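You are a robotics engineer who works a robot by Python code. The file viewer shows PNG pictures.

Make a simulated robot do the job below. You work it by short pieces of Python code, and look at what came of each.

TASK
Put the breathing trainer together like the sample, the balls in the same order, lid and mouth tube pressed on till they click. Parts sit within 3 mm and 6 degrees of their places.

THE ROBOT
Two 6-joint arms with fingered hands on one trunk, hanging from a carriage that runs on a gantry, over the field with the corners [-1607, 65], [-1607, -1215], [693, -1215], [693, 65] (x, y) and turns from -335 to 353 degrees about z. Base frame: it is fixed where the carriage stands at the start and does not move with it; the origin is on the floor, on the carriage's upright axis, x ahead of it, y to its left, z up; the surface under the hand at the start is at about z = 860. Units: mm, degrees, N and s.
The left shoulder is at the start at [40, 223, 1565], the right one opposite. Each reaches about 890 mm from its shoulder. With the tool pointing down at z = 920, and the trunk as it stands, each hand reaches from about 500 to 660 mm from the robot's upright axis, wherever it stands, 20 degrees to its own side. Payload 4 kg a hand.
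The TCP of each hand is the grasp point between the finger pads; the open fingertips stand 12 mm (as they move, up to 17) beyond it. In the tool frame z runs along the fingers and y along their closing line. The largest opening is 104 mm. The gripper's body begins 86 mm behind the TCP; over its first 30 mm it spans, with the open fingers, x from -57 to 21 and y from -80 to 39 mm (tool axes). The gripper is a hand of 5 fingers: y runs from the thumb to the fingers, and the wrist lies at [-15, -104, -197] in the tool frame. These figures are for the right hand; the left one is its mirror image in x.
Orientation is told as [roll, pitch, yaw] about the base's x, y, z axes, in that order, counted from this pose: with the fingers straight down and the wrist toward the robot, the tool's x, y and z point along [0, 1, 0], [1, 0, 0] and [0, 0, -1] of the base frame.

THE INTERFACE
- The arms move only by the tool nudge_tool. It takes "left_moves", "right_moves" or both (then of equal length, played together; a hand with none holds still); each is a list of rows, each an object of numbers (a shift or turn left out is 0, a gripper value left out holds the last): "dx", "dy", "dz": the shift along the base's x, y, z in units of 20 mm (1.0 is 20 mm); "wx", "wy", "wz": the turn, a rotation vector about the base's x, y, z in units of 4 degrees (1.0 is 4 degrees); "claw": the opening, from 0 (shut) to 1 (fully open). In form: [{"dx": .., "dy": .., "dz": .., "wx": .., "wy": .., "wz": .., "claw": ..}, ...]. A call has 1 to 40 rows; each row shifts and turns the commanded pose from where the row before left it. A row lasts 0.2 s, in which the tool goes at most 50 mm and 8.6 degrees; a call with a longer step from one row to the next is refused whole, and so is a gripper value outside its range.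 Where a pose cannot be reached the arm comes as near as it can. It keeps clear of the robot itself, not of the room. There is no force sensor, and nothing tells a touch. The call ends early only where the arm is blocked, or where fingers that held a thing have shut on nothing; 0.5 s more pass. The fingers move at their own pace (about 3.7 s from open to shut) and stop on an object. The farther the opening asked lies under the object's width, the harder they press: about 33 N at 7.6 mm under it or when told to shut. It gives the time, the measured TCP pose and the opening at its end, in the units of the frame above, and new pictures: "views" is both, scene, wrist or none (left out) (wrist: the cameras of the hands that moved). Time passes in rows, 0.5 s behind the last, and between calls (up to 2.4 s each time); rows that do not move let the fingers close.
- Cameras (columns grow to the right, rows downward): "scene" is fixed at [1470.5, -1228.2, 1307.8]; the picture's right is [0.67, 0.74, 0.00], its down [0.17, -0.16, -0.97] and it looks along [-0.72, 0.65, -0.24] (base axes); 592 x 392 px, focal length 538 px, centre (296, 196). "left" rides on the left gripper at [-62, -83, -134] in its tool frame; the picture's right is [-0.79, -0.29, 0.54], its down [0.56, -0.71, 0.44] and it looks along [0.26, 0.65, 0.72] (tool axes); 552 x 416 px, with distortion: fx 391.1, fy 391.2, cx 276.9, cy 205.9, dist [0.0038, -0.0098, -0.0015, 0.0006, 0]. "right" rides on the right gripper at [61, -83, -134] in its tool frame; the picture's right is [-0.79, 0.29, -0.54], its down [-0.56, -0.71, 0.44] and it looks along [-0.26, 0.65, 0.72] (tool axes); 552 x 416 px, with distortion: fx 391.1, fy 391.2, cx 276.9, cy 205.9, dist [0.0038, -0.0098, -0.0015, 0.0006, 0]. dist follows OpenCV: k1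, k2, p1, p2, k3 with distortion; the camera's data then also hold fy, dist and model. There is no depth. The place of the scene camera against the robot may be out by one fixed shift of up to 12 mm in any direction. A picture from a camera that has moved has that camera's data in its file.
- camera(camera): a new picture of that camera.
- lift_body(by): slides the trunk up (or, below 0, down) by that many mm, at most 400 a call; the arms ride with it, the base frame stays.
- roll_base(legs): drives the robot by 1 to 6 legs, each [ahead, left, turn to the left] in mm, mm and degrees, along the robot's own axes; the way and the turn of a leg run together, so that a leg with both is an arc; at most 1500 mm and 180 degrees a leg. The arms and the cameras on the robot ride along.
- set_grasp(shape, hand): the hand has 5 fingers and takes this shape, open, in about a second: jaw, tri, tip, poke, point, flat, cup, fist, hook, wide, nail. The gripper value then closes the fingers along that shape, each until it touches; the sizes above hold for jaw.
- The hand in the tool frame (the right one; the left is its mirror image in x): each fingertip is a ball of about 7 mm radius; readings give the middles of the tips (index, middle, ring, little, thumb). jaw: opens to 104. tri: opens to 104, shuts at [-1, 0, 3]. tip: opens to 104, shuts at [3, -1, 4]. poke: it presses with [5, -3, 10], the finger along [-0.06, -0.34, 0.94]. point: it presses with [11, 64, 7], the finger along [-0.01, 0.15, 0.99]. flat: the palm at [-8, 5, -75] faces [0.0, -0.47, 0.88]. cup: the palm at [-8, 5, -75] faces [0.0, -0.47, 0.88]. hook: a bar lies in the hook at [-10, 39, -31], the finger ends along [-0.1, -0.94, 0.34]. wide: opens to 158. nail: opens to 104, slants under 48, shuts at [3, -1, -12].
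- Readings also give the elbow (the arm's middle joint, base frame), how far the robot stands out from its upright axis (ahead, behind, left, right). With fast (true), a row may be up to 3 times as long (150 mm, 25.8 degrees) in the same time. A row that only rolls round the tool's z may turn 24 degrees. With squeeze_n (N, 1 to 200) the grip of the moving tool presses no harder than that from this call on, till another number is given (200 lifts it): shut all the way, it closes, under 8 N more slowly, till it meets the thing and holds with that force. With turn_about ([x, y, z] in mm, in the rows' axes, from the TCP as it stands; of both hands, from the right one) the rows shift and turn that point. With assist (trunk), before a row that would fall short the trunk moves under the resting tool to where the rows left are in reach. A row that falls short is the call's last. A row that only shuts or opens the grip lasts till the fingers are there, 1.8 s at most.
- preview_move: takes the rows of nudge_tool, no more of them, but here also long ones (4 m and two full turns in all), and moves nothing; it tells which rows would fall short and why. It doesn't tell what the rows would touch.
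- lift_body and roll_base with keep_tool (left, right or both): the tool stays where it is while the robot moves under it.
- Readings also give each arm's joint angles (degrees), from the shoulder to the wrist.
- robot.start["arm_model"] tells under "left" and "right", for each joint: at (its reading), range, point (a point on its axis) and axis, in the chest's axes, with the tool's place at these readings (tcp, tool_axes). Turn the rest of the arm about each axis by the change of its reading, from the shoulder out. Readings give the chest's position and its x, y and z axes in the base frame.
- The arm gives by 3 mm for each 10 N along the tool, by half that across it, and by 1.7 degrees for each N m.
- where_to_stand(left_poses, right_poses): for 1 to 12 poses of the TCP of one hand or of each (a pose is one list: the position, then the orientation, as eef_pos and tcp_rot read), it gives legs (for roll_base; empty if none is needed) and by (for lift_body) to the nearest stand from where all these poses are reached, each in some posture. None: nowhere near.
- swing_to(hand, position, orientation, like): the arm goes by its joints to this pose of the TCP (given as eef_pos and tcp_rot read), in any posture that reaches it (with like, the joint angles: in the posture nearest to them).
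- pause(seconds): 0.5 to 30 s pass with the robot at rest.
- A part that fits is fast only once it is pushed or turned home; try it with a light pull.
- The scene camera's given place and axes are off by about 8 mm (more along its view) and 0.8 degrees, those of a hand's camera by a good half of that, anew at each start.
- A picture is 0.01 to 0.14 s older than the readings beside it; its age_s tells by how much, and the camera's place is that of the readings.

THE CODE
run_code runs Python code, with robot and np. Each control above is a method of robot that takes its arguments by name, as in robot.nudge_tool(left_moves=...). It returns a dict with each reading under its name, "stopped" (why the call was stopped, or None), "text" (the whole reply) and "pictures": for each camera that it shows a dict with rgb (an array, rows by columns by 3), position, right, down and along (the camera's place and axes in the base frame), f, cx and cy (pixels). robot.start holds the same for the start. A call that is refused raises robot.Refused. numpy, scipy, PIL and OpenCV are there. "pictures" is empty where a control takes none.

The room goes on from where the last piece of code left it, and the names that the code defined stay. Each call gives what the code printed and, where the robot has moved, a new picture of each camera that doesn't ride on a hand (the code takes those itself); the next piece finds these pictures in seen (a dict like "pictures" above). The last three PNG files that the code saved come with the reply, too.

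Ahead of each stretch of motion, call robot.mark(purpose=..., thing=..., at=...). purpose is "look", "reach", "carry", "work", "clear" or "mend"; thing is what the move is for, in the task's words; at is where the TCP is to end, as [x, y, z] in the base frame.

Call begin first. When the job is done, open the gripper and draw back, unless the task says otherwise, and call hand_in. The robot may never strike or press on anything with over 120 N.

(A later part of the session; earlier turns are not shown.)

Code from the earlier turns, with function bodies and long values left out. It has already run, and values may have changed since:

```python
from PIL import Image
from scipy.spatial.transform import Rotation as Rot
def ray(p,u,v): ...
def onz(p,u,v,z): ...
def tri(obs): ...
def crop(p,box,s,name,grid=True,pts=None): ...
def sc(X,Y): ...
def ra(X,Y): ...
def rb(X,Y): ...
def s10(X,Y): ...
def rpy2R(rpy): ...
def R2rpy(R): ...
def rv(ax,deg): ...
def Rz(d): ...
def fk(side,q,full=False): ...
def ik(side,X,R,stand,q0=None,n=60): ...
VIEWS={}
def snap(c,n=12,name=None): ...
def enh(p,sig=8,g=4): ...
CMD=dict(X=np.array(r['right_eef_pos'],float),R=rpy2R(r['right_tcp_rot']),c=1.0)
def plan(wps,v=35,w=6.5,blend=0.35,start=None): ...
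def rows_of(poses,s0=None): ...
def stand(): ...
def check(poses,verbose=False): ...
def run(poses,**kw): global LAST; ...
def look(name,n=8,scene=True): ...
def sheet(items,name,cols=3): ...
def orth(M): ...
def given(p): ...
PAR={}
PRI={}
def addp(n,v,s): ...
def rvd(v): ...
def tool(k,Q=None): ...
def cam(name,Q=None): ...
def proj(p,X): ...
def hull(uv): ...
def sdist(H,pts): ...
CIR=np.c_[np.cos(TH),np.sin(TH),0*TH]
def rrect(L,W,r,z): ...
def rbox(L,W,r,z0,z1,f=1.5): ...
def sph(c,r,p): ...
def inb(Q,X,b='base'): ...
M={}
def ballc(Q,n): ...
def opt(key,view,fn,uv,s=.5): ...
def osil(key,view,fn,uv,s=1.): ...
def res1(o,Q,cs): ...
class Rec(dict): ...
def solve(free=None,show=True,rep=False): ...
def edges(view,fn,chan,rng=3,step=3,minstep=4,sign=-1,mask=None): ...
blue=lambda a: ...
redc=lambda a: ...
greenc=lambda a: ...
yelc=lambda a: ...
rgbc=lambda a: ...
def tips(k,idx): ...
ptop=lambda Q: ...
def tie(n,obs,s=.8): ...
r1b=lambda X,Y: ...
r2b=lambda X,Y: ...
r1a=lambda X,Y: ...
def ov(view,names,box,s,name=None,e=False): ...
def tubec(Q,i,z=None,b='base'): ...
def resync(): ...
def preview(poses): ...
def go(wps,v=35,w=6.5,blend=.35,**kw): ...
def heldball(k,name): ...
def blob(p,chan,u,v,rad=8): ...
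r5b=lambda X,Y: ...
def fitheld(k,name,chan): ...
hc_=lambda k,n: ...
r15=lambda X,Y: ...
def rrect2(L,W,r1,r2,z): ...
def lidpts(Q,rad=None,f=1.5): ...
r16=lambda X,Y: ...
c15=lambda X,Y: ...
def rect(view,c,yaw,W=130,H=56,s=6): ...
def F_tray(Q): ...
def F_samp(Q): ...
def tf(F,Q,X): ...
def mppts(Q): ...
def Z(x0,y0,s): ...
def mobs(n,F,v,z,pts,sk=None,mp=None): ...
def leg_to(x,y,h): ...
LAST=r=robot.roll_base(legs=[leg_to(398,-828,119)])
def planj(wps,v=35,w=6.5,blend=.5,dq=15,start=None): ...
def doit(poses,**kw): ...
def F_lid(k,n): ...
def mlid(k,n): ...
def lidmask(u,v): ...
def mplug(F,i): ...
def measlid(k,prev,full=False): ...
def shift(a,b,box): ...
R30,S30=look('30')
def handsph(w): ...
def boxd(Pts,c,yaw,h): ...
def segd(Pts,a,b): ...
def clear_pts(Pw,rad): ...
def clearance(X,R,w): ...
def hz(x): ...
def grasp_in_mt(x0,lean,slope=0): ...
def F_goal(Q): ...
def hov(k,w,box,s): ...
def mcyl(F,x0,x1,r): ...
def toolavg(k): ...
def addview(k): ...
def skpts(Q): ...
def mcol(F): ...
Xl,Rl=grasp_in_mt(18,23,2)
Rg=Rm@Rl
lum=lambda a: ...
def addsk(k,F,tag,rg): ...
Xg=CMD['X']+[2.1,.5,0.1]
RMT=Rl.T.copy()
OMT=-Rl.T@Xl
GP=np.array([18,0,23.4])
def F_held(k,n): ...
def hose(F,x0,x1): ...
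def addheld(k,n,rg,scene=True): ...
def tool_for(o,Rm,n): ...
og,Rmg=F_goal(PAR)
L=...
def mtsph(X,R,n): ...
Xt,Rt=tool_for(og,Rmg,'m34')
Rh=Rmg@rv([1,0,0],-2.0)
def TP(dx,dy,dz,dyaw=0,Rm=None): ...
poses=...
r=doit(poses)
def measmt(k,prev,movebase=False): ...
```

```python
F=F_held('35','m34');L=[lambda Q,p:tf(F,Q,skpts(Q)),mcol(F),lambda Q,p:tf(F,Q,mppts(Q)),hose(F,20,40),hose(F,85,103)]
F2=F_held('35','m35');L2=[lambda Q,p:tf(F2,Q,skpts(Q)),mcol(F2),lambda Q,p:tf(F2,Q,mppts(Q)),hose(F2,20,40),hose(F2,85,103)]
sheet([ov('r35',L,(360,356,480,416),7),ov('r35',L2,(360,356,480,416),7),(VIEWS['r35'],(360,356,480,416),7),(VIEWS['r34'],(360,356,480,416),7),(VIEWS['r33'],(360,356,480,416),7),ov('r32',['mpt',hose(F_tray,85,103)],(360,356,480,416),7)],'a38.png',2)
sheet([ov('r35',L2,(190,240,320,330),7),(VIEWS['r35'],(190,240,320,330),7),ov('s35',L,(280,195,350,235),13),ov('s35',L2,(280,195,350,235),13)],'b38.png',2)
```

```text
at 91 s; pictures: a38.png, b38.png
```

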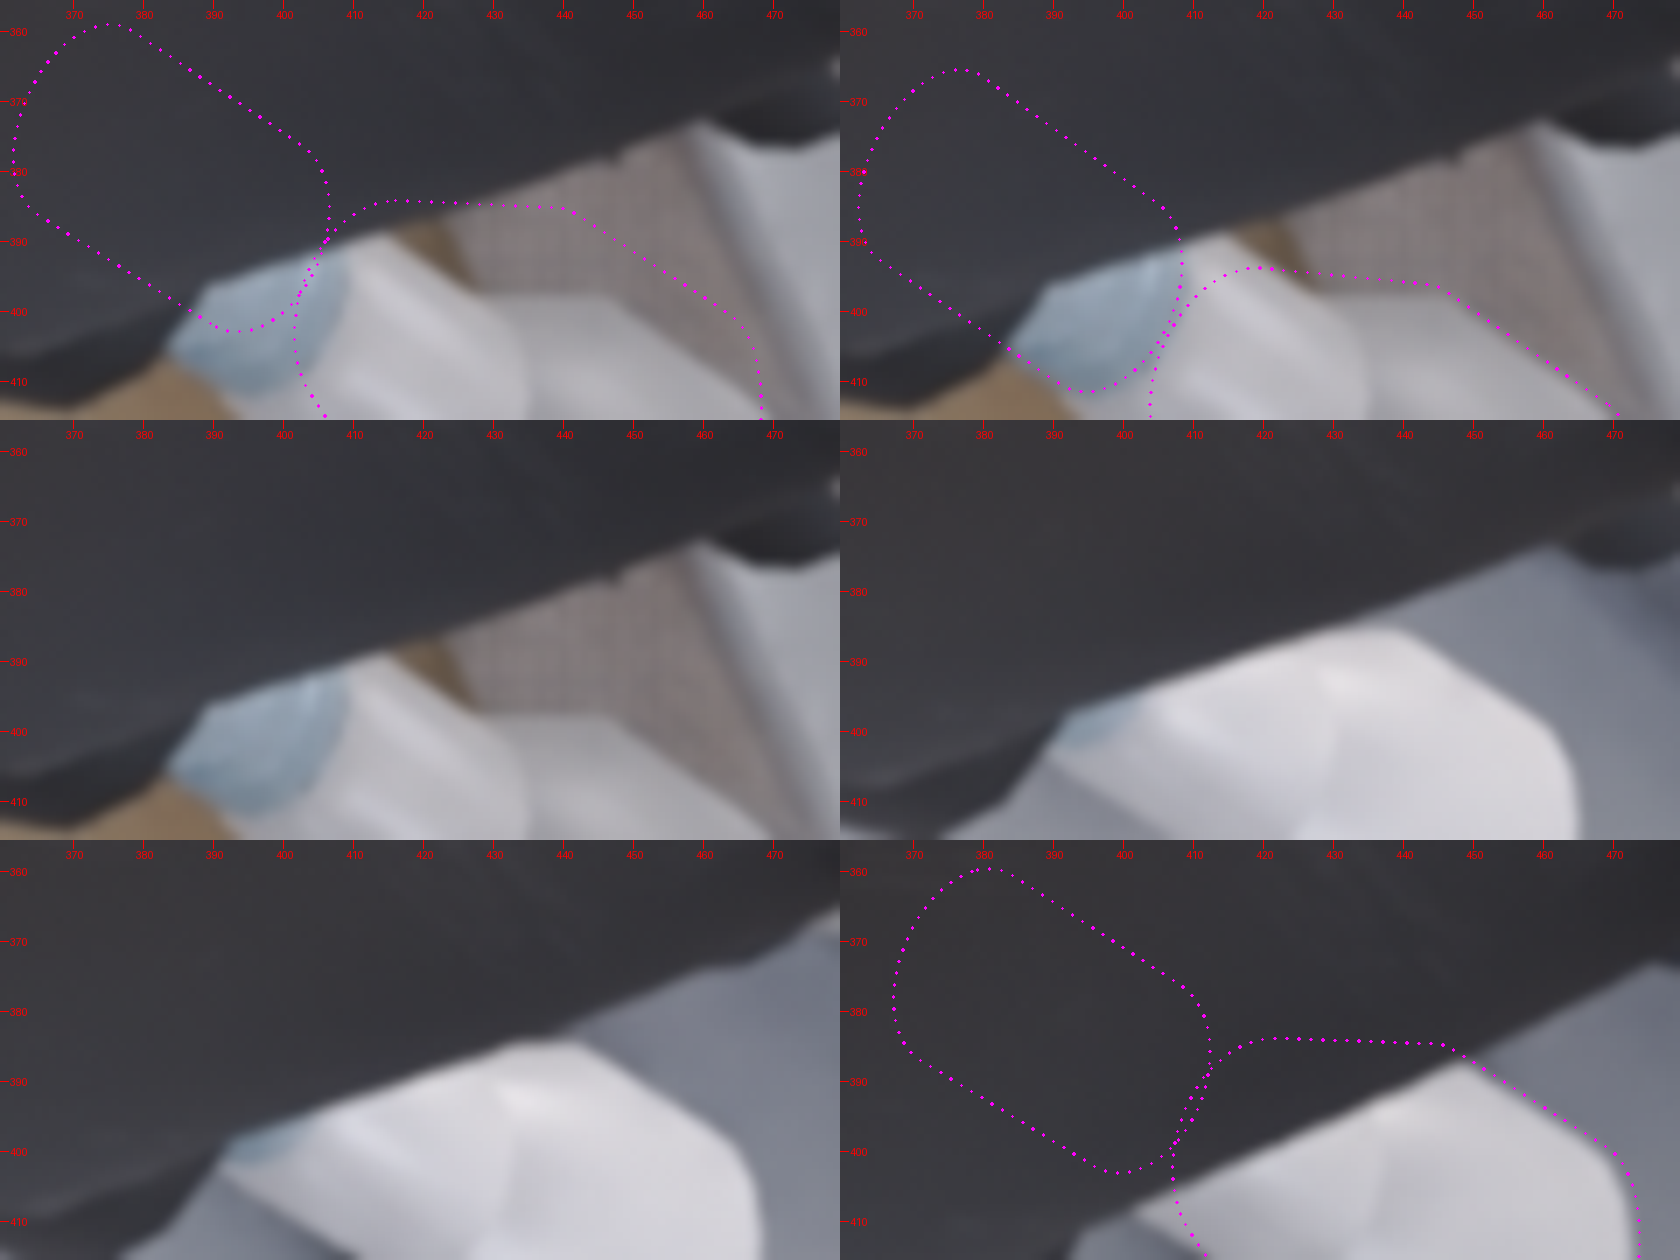

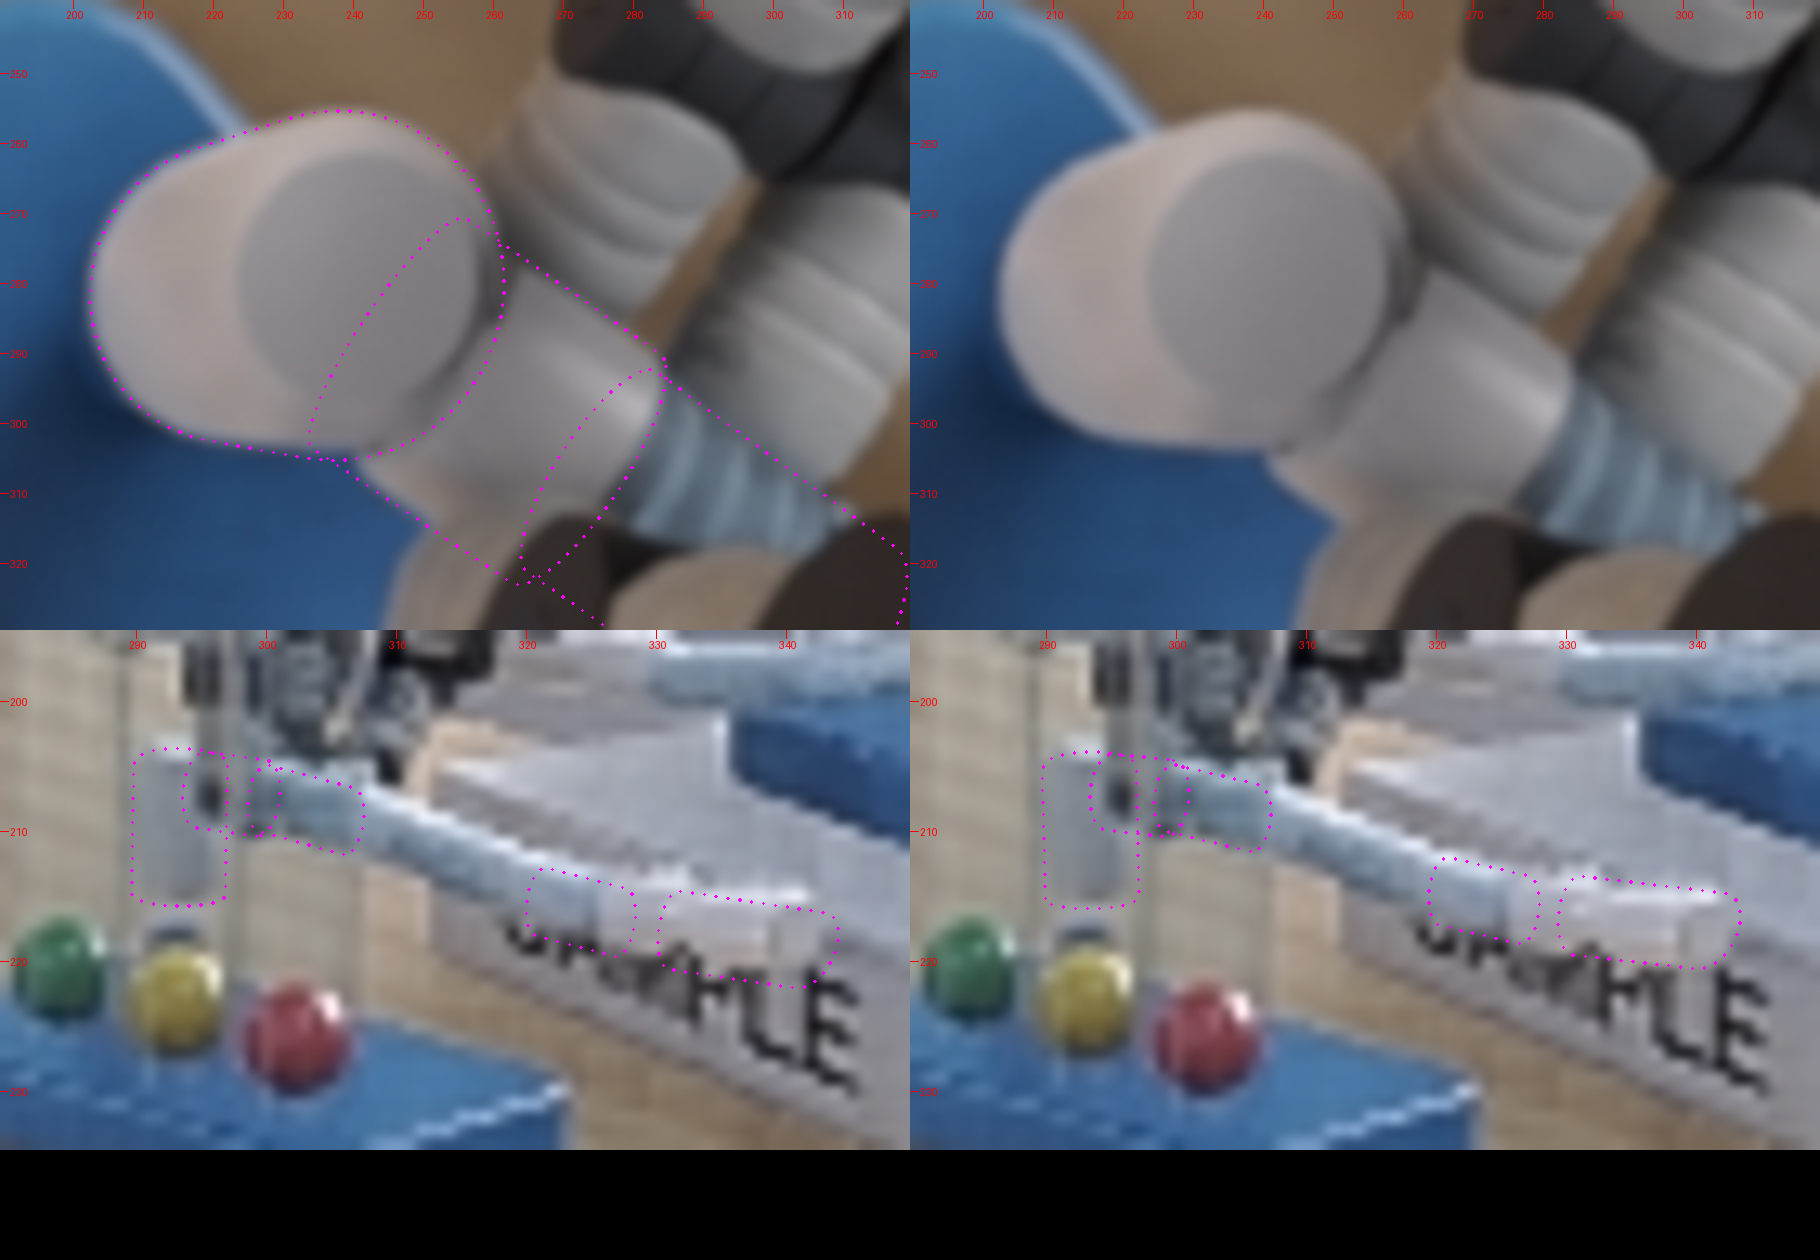

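```python
_addheld=addheld
def addheld(k,n,rg,scene=True):
    L=_addheld(k,n,rg,scene);F=F_held(k,n);p=cam('r'+k);a=proj(p,tf(F,PAR,[121,11,8]))[0]
    e=edges('r'+k,L[2],lum,rg+2 if rg>3.5 else rg,4,8,mask=lambda u,v:u>a[0] and v>392-(u-405)*.33)
    if len(e): osil('mpr','r'+k,L[2],e,1.5)
    return L
for rg in (3,2.5): addheld('35','m35',rg);solve(['m35','v35'],show=rg<3)
og,Rmg=F_goal(PAR)
def cmd_for(k,o,Rm):
    Xw,Rw=tool_for(o,Rm,'m'+k);X,R=tool(k);return CMD['X']+(Xw-X),Rw@R.T@CMD['R'],Xw,Rw
Xc,Rc,Xw,Rw=cmd_for('35',og+[0,0,15.5],Rmg@rvd(np.array([-1.2,.2,0])));print(Xc-CMD['X'],clearance(Xw,Rw,15))
X0,R0_=CMD['X'].copy(),CMD['R'].copy();c0=CMD['c']
r=run([(X0+(Xc-X0)*[.55,.55,.45],orth(R0_+Rc),c0),(Xc,Rc,c0)])
d,rot=measmt('36','m35')
Image.open('mt36.png').save('z36.png')
```

```text
m35 [-1.03, 0.14, -1.82, -1.29, -3.08, -3.28] +- [0.17, 0.14, 0.55, 0.52, 0.42, 0.13]
v35 [0.14, 0.17, -0.17, 0.01, -0.01, 0.02] +- [0.19, 0.19, 0.53, 0.12, 0.12, 0.12]
[ 1.8 -1.7 -4.7] {'tubes': 9.8, 'lid': 5.9, 'base': 27.3, 'plinth': 33.1, 'smouth': 33.0, 'samp': 79.1}
t 92.3 stopped None | cmd [ 431.4 -262.4  921.5] [  5.7  22.9 114.8] | read [430.2, -262.4, 922.2] [5.7, 22.9, 114.7] w 13.7
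["right joints allow a turn about the tool's z of: [70.0, -40.0]"]
m36 [-0.81, 0.21, -1.97, -1.81, -1.97, -2.46] +- [0.17, 0.14, 0.55, 0.51, 0.41, 0.12]
v36 [0.41, 0.54, -0.56, 0.02, 0.0, -0.0] +- [0.17, 0.2, 0.53, 0.12, 0.12, 0.12]
tool [ 430.4 -262.5  922.4] [  5.7  23.  114.6] foot [ 412.4 -270.5  894.6] to go [  0.1   0.6 -15.9] rot err [-2.   1.2  0.6] [[6.1, 14.6, 4.3], [-9.8, 12.6, 2.9], [-27.0, -5.8, -66.0], [-43.2, -6.8, -69.8], [1.0, -11.2, 1.6]] {'tubes': 9.8, 'lid': 6.0, 'base': 27.5, 'plinth': 33.2, 'smouth': 33.0, 'samp': 79.0}
at 92 s; pictures: scene, full36.png, sc36.png
```

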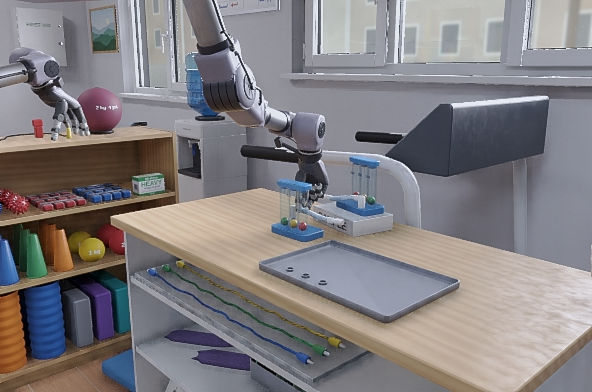

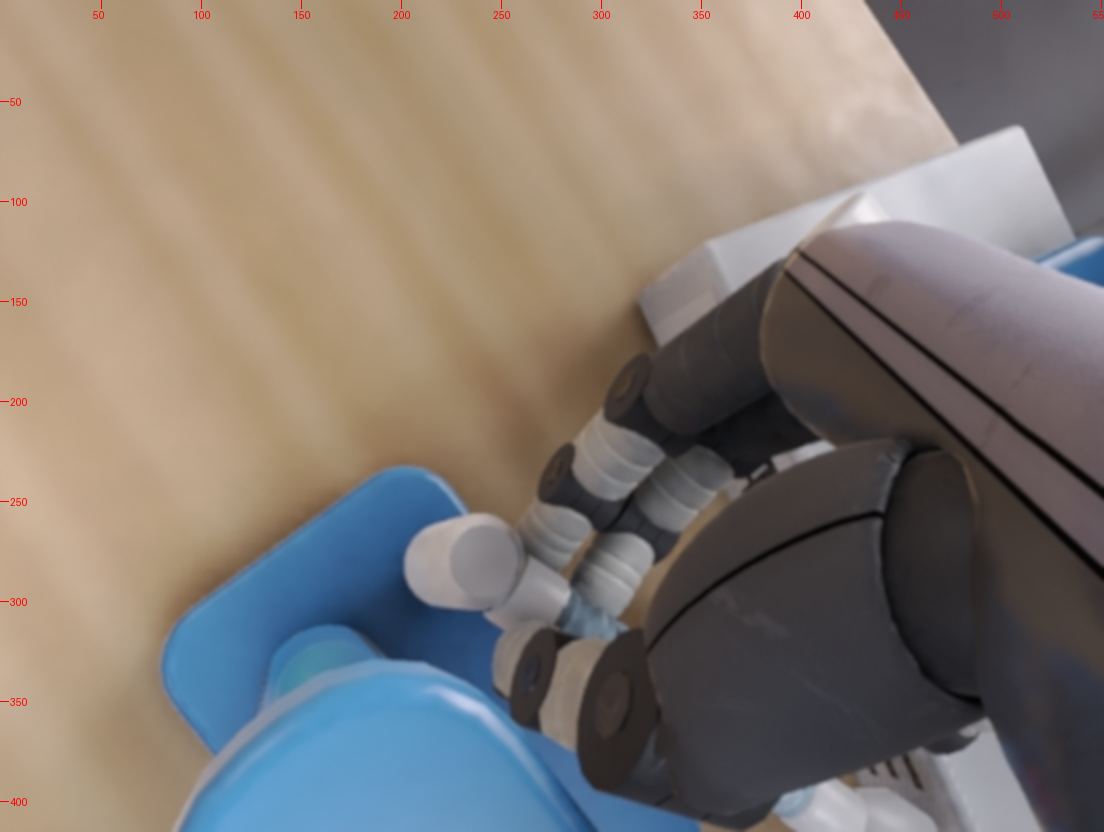

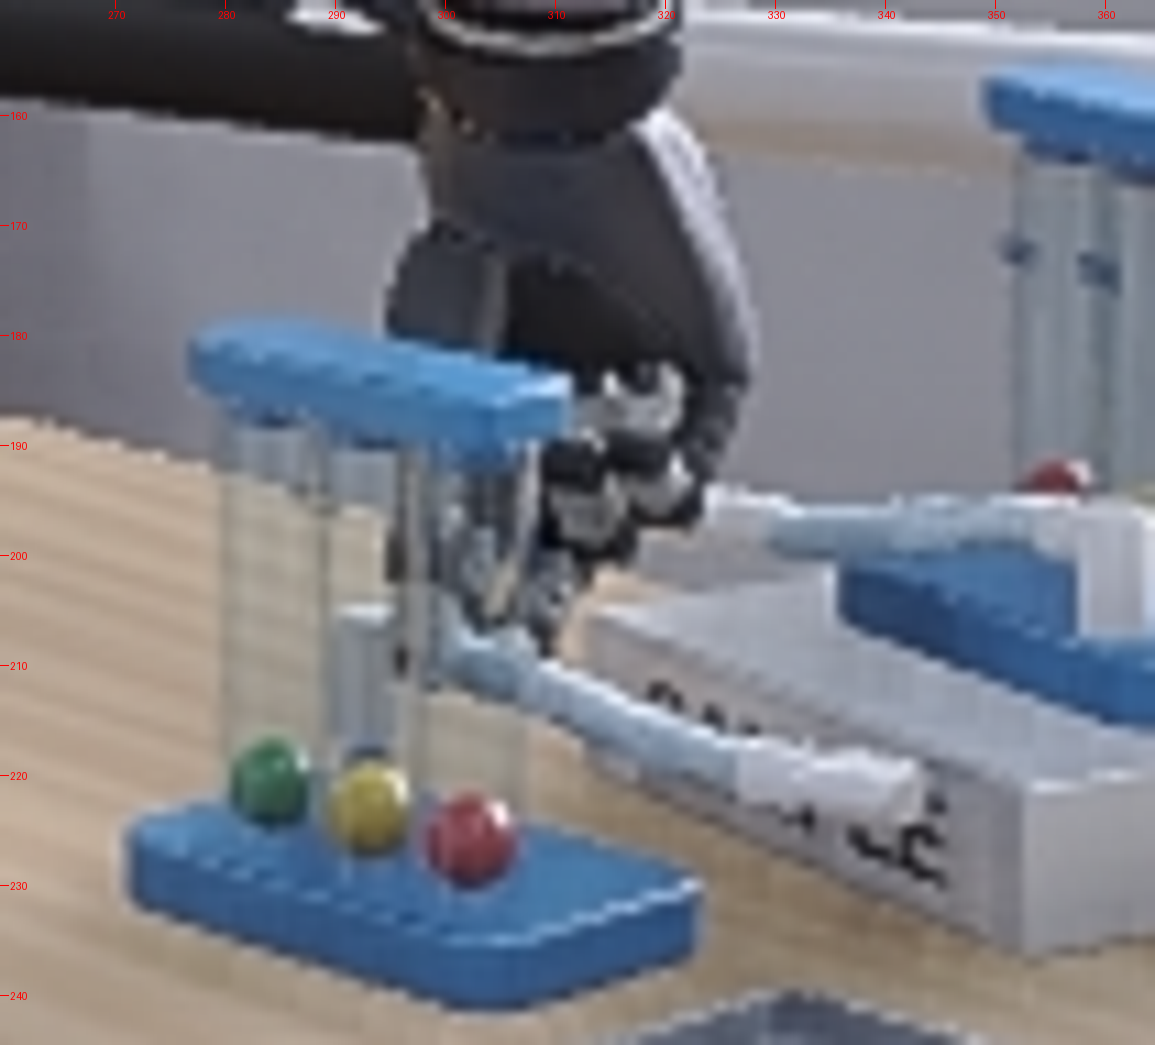

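```python
Xc,Rc,Xw,Rw=cmd_for('36',og+[0,0,3],Rmg@rvd(np.array([-1.3,.2,-.2])));print(Xc-CMD['X'],clearance(Xw,Rw,15))
X0,R0_=CMD['X'].copy(),CMD['R'].copy()
r=run([(X0+(Xc-X0)*[1,1,f],Rc,c0) for f in (.12,.35,.68,1)])
d,rot=measmt('37','m36')
```

```text
[ -0.1  -0.1 -12.5] {'tubes': 9.5, 'lid': 7.6, 'base': 15.6, 'plinth': 27.6, 'smouth': 31.2, 'samp': 80.6}
t 93.4 stopped None | cmd [ 431.3 -262.5  909. ] [  4.5  22.3 113.6] | read [430.4, -262.4, 909.0] [4.5, 22.6, 113.6] w 13.6
["right joints allow a turn about the tool's z of: [60.0, -40.0]"]
m37 [-0.7, 0.14, -2.02, -1.61, -2.41, -2.02] +- [0.17, 0.14, 0.54, 0.51, 0.4, 0.11]
v37 [0.11, -0.14, 0.01, -0.0, 0.01, -0.02] +- [0.15, 0.17, 0.5, 0.12, 0.12, 0.11]
tool [ 430.3 -262.5  909.7] [  4.5  22.5 113.7] foot [ 413.  -269.9  881.3] to go [-0.4  0.1 -2.6] rot err [-1.2 -0.2  0.6] [[6.1, 14.6, 4.3], [-9.8, 12.6, 2.9], [-27.0, -5.8, -66.0], [-43.2, -6.8, -69.8], [-0.1, -11.5, 2.7]] {'tubes': 9.7, 'lid': 7.9, 'base': 15.4, 'plinth': 27.5, 'smouth': 30.9, 'samp': 80.4}
at 93 s; pictures: scene, full37.png, sc37.png
```

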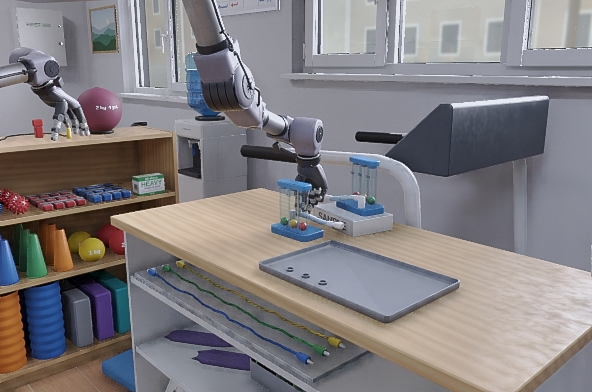

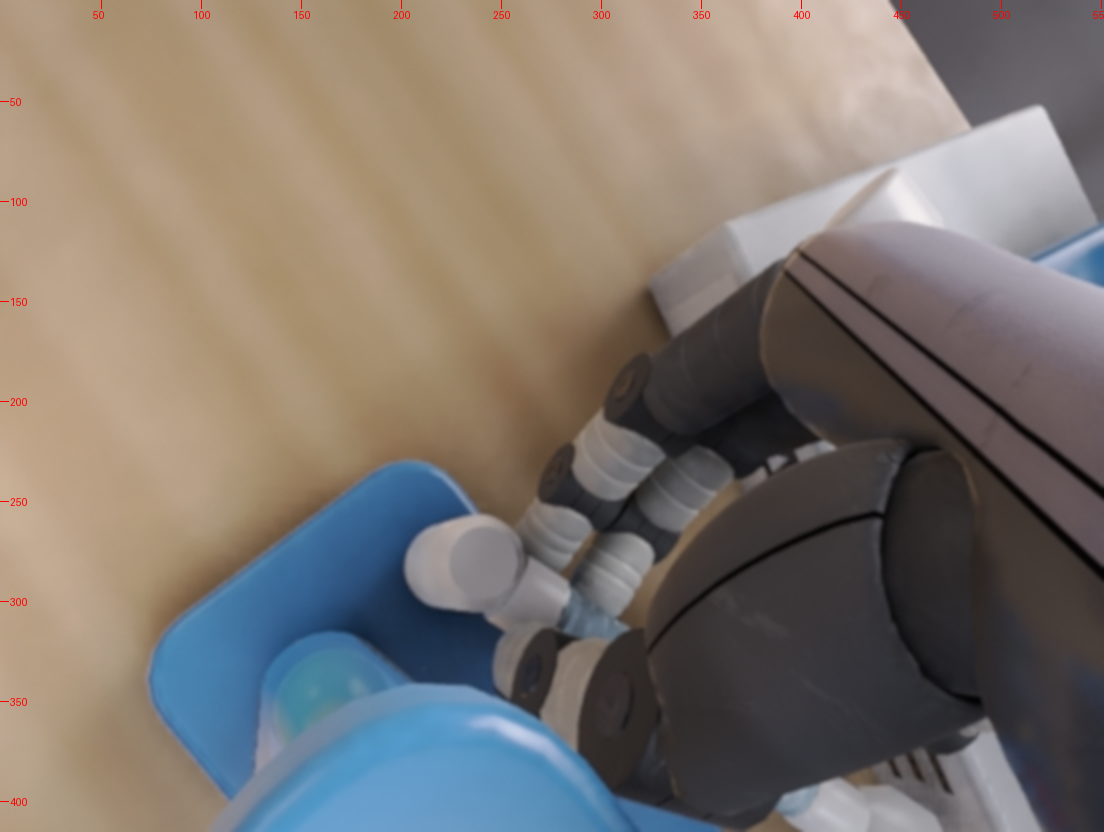

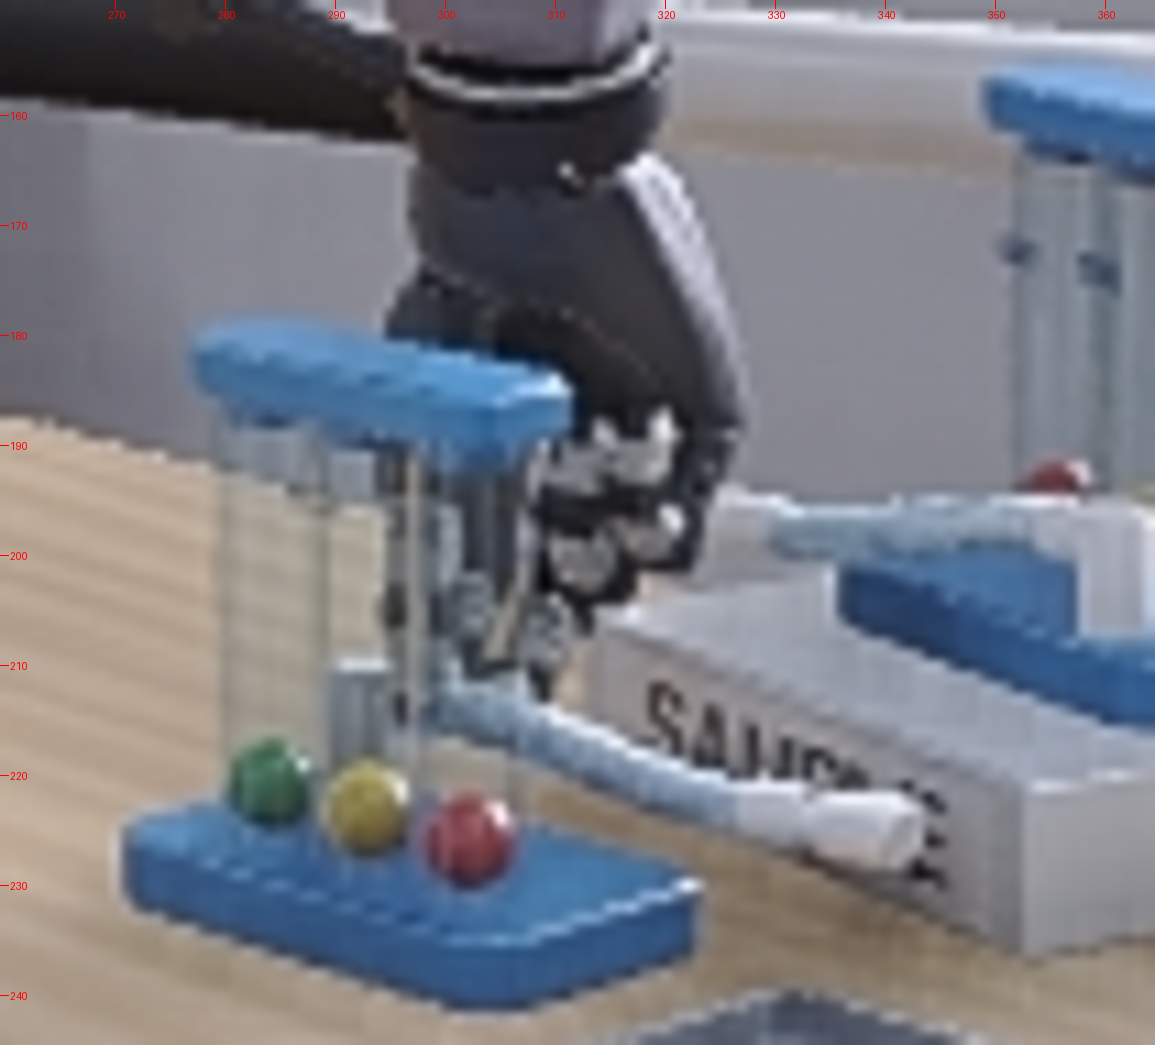

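```python
def trshift(k): 
    s=VIEWS['s'+k];return dict(left=shift(S30,s,(268,222,279,237)),front=shift(S30,s,(290,233,326,245)),lid=shift(S30,s,(274,176,291,190)))
for k in ('34','35','36','37'): print(k,trshift(k))
sheet([ov('r36',['wl','base2'],(60,220,330,416),3),ov('r37',['wl','base2'],(60,220,330,416),3),ov('s36',['wl','base2'],(262,172,352,245),9),ov('s37',['wl','base2'],(262,172,352,245),9)],'a39.png',2)
```

```text
34 {'left': [0.05, -0.02], 'front': [-0.39, 0.02], 'lid': [-0.09, -0.0]}
35 {'left': [-0.0, 0.02], 'front': [0.01, 0.02], 'lid': [0.01, 0.07]}
36 {'left': [-0.03, 0.06], 'front': [-0.05, 0.01], 'lid': [-0.01, 0.12]}
37 {'left': [-0.33, 0.11], 'front': [-0.19, -0.01], 'lid': [-0.17, 0.15]}
at 93 s; pictures: a39.png
```

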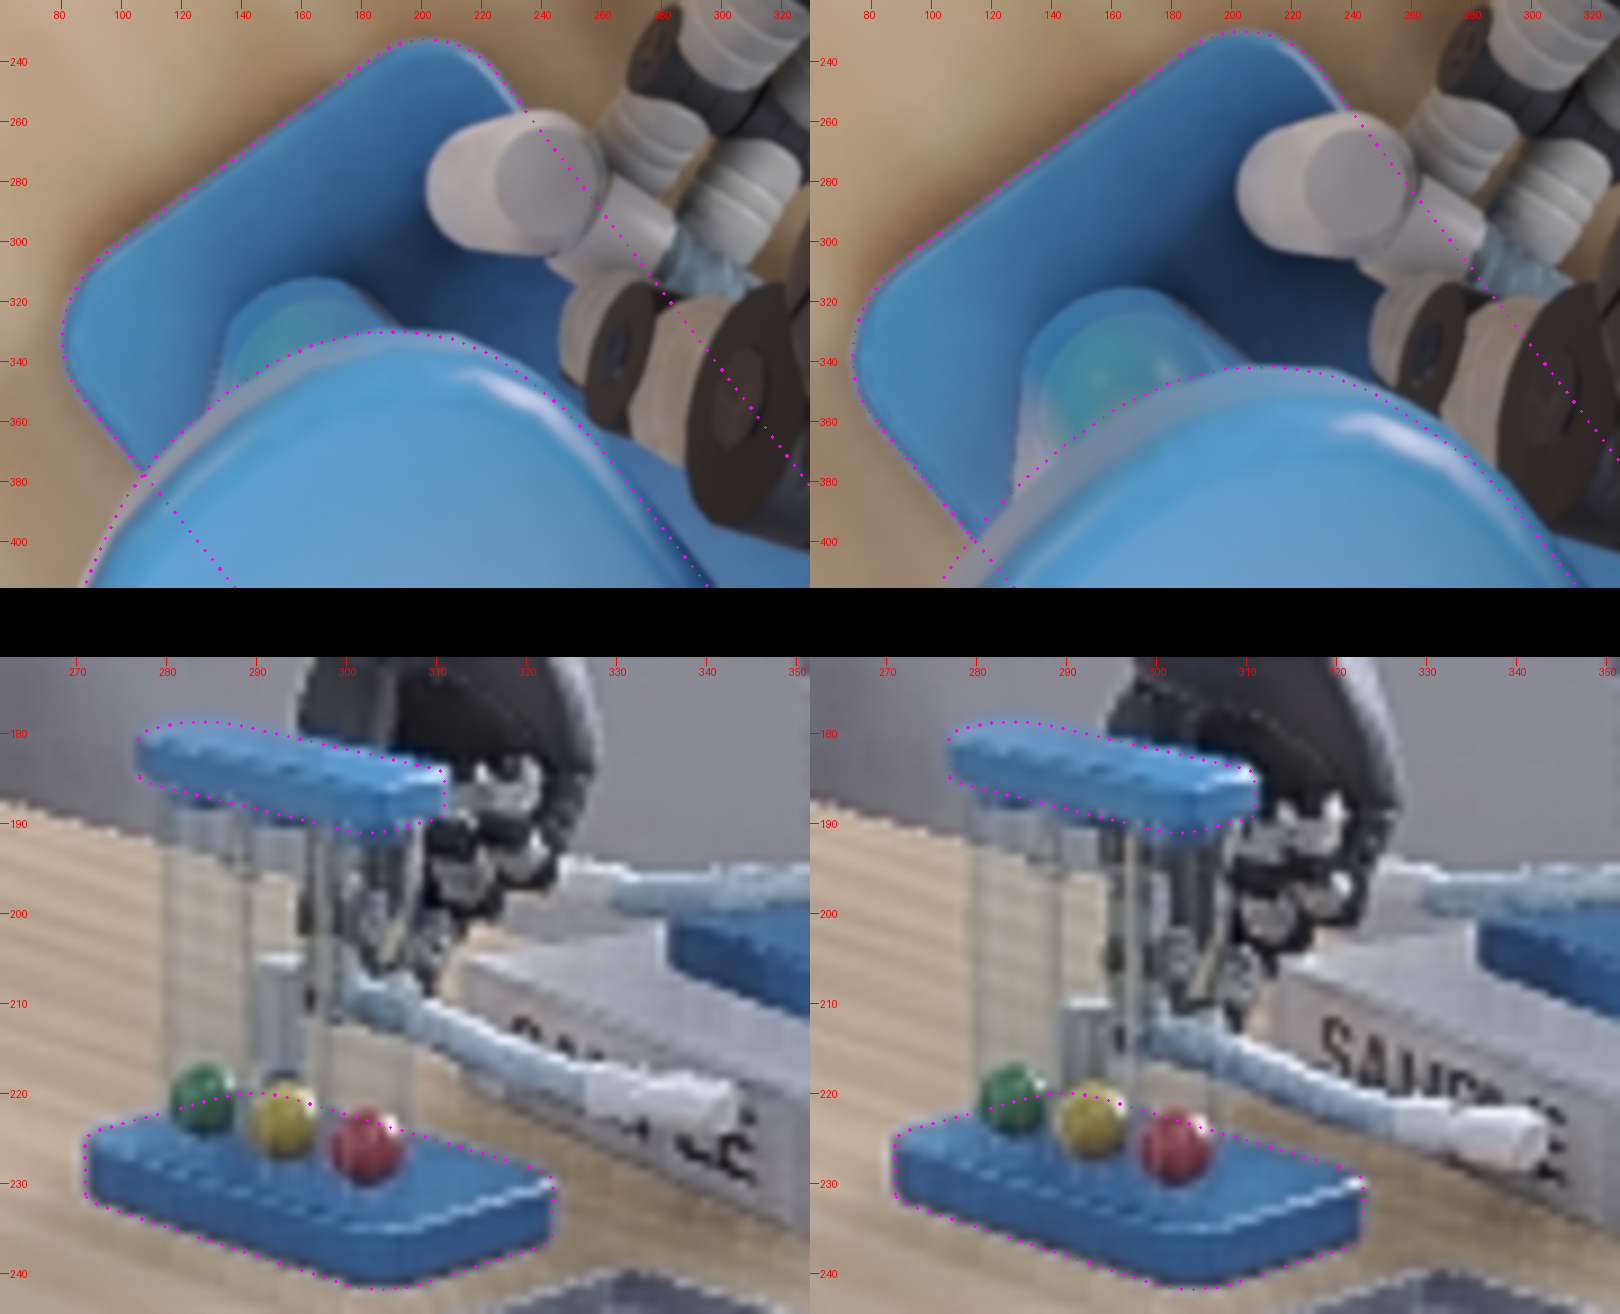

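```python
X0=CMD['X'].copy();Rc=CMD['R'].copy();XSEAT=X0+[0,0,-2.6]
robot.mark(purpose='work',thing='mouth tube',at=[430.3,-262.5,907.0])
r=run([(X0+dv,Rc,c0) for dv in ([0,0,-2],[0,-.3,-4],[.2,-.9,-6.2],[.3,-1.4,-8])])
d,rot=measmt('38','m37');print(trshift('38'))
```

```text
t 94.4 stopped None | cmd [ 431.6 -263.9  901. ] [  4.5  22.3 113.6] | read [432.1, -261.8, 905.1] [4.4, 22.4, 113.6] w 13.9
["right joints allow a turn about the tool's z of: [60.0, -30.0]"]
m38 [-0.09, 0.0, -2.18, -0.4, 2.61, -1.28] +- [0.17, 0.14, 0.55, 0.49, 0.38, 0.16]
v38 [-0.1, 0.76, 0.1, 0.03, -0.03, -0.03] +- [0.14, 0.16, 0.47, 0.12, 0.12, 0.11]
tool [ 431.7 -262.   904.9] [  4.4  22.3 113.6] foot [ 413.  -269.8  878. ] to go [-0.4 -0.1  0.7] rot err [0.1 4.7 1.3] [[7.4, 12.8, 2.9], [-9.8, 12.6, 2.9], [-27.0, -5.8, -66.0], [-43.2, -6.8, -69.8], [0.5, -12.2, 1.4]] {'tubes': 9.4, 'lid': 9.4, 'base': 10.9, 'plinth': 25.5, 'smouth': 29.7, 'samp': 79.9}
{'left': [-0.47, 0.17], 'front': [-0.33, -0.02], 'lid': [-0.38, 0.08]}
at 94 s; pictures: scene, full38.png, sc38.png
```

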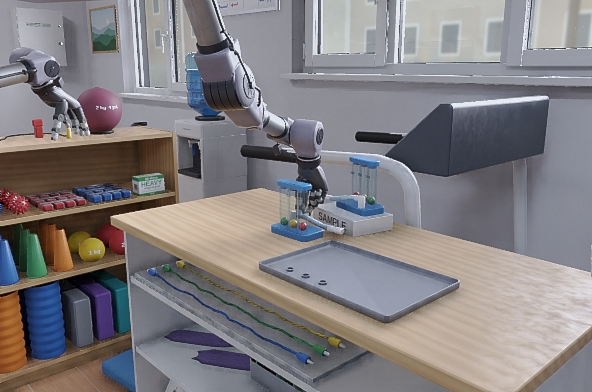

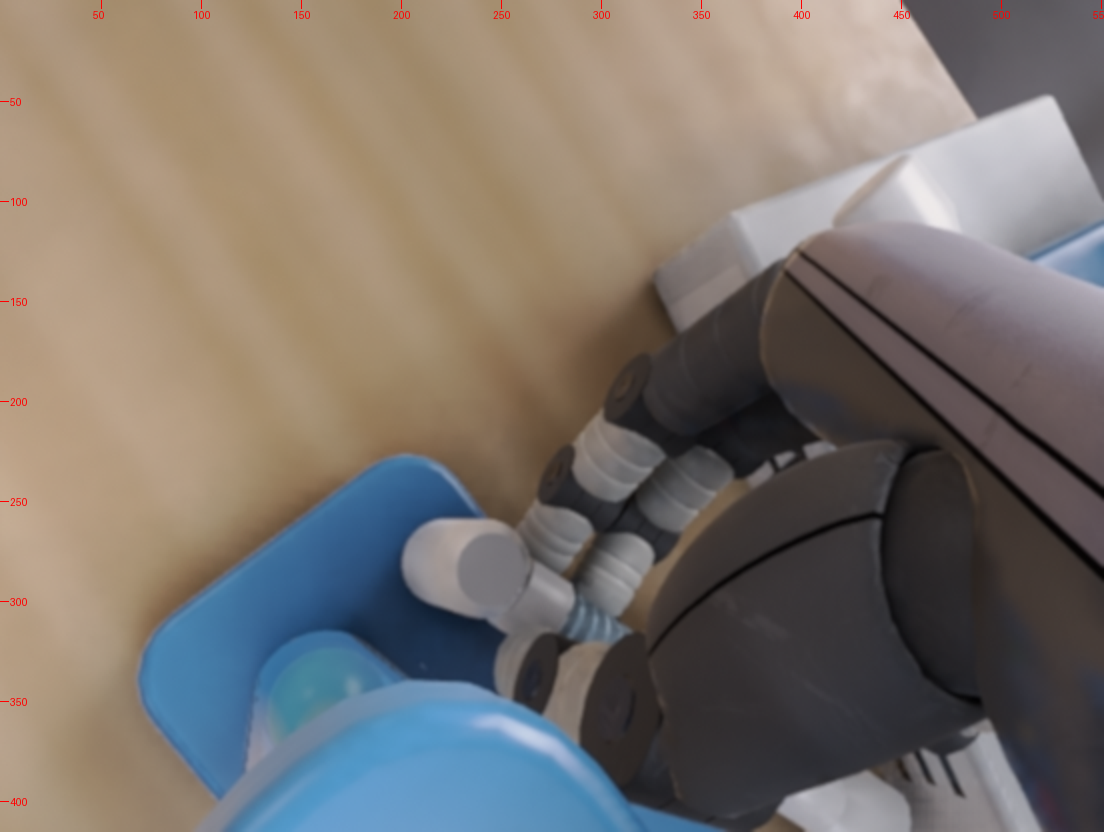

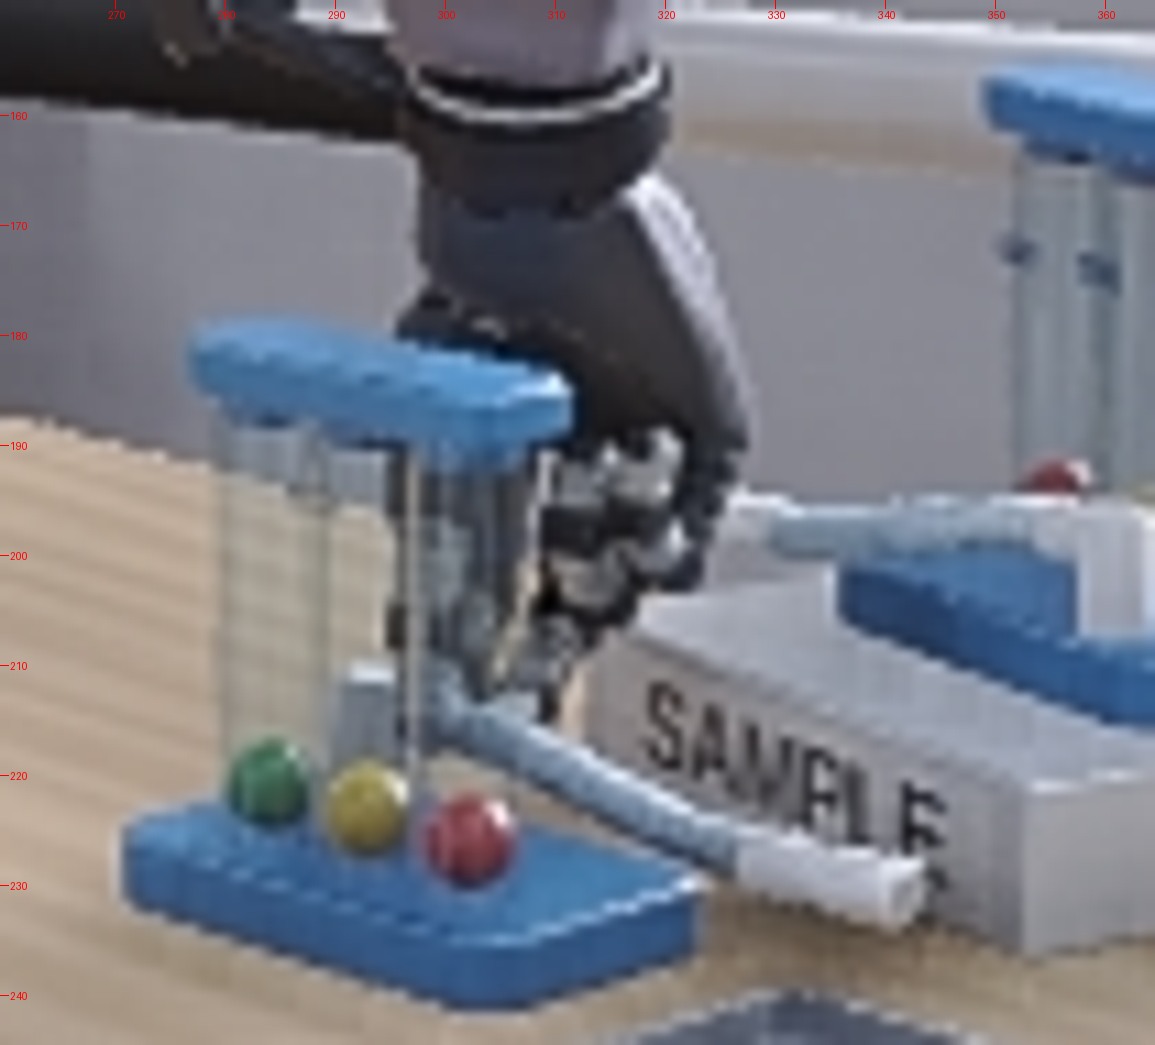

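```python
X0=CMD['X'].copy();R0_=CMD['R'].copy();Xa,Ra=tool('38');ax=Rmg[:,1];piv=og
poses=[]
for a,dz in ((-2.5,-.7),(-5,-1.5),(-7,-2.3),(-7,-2.8)):
    D=rv(ax,a);Xn=piv+D@(Xa-piv);poses.append((X0+(Xn-Xa)+[0,.15*dz,dz],D@R0_,c0));print(clearance(Xn,D@Ra,15))
r=doit(poses)
d,rot=measmt('39','m38');print(trshift('39'))
sheet([(VIEWS['s'+k],(280,200,350,240),10) for k in ('37','38','39')]+[ov('s39',[lambda Q,p:tf(F_goal,Q,skpts(Q)),lambda Q,p:tf(F_goal,Q,mppts(Q))],(280,200,350,240),10)],'a40.png',2)
```

```text
{'tubes': 9.7, 'lid': 7.7, 'base': 11.4, 'plinth': 26.6, 'smouth': 30.6, 'samp': 82.0}
{'tubes': 7.1, 'lid': 6.1, 'base': 11.9, 'plinth': 27.7, 'smouth': 31.6, 'samp': 84.2}
{'tubes': 5.2, 'lid': 4.9, 'base': 12.3, 'plinth': 28.7, 'smouth': 32.3, 'samp': 86.0}
{'tubes': 5.2, 'lid': 4.9, 'base': 12.3, 'plinth': 28.7, 'smouth': 32.3, 'samp': 86.0}
n 4 margin 24.8 max dq 4.2 err 0.0 q [ 19.9   1.8   0.   50.1  -3.  -56.    7. ]
t 95.5 stopped None | cmd [ 428.4 -265.5  900.5] [ -3.1  22.6 110.7] | read [427.6, -262.0, 905.4] [-3.0, 22.1, 110.8] w 12.8
["right joints allow a turn about the tool's z of: [50.0, -40.0]"]
m39 [0.58, -0.65, -2.32, -0.36, 4.76, 0.08] +- [0.17, 0.13, 0.55, 0.47, 0.33, 0.2]
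v39 [1.14, 0.91, 0.86, 0.03, -0.02, 0.0] +- [0.16, 0.14, 0.46, 0.12, 0.12, 0.11]
tool [ 428.8 -261.6  906.3] [ -3.   22.1 110.8] foot [ 413.4 -269.   877.7] to go [-0.9 -0.8  1. ] rot err [ 0.5 -0.   2.7] [[7.7, 12.8, 2.6], [-9.7, 11.5, 3.7], [-27.0, -5.8, -66.0], [-43.2, -6.8, -69.8], [-1.1, -12.6, 2.4]] {'tubes': 6.4, 'lid': 6.0, 'base': 11.6, 'plinth': 27.1, 'smouth': 31.1, 'samp': 84.9}
{'left': [-0.46, 0.09], 'front': [-0.5, -0.03], 'lid': [-0.57, 0.15]}
at 95 s; pictures: scene, full39.png, sc39.png, a40.png
```

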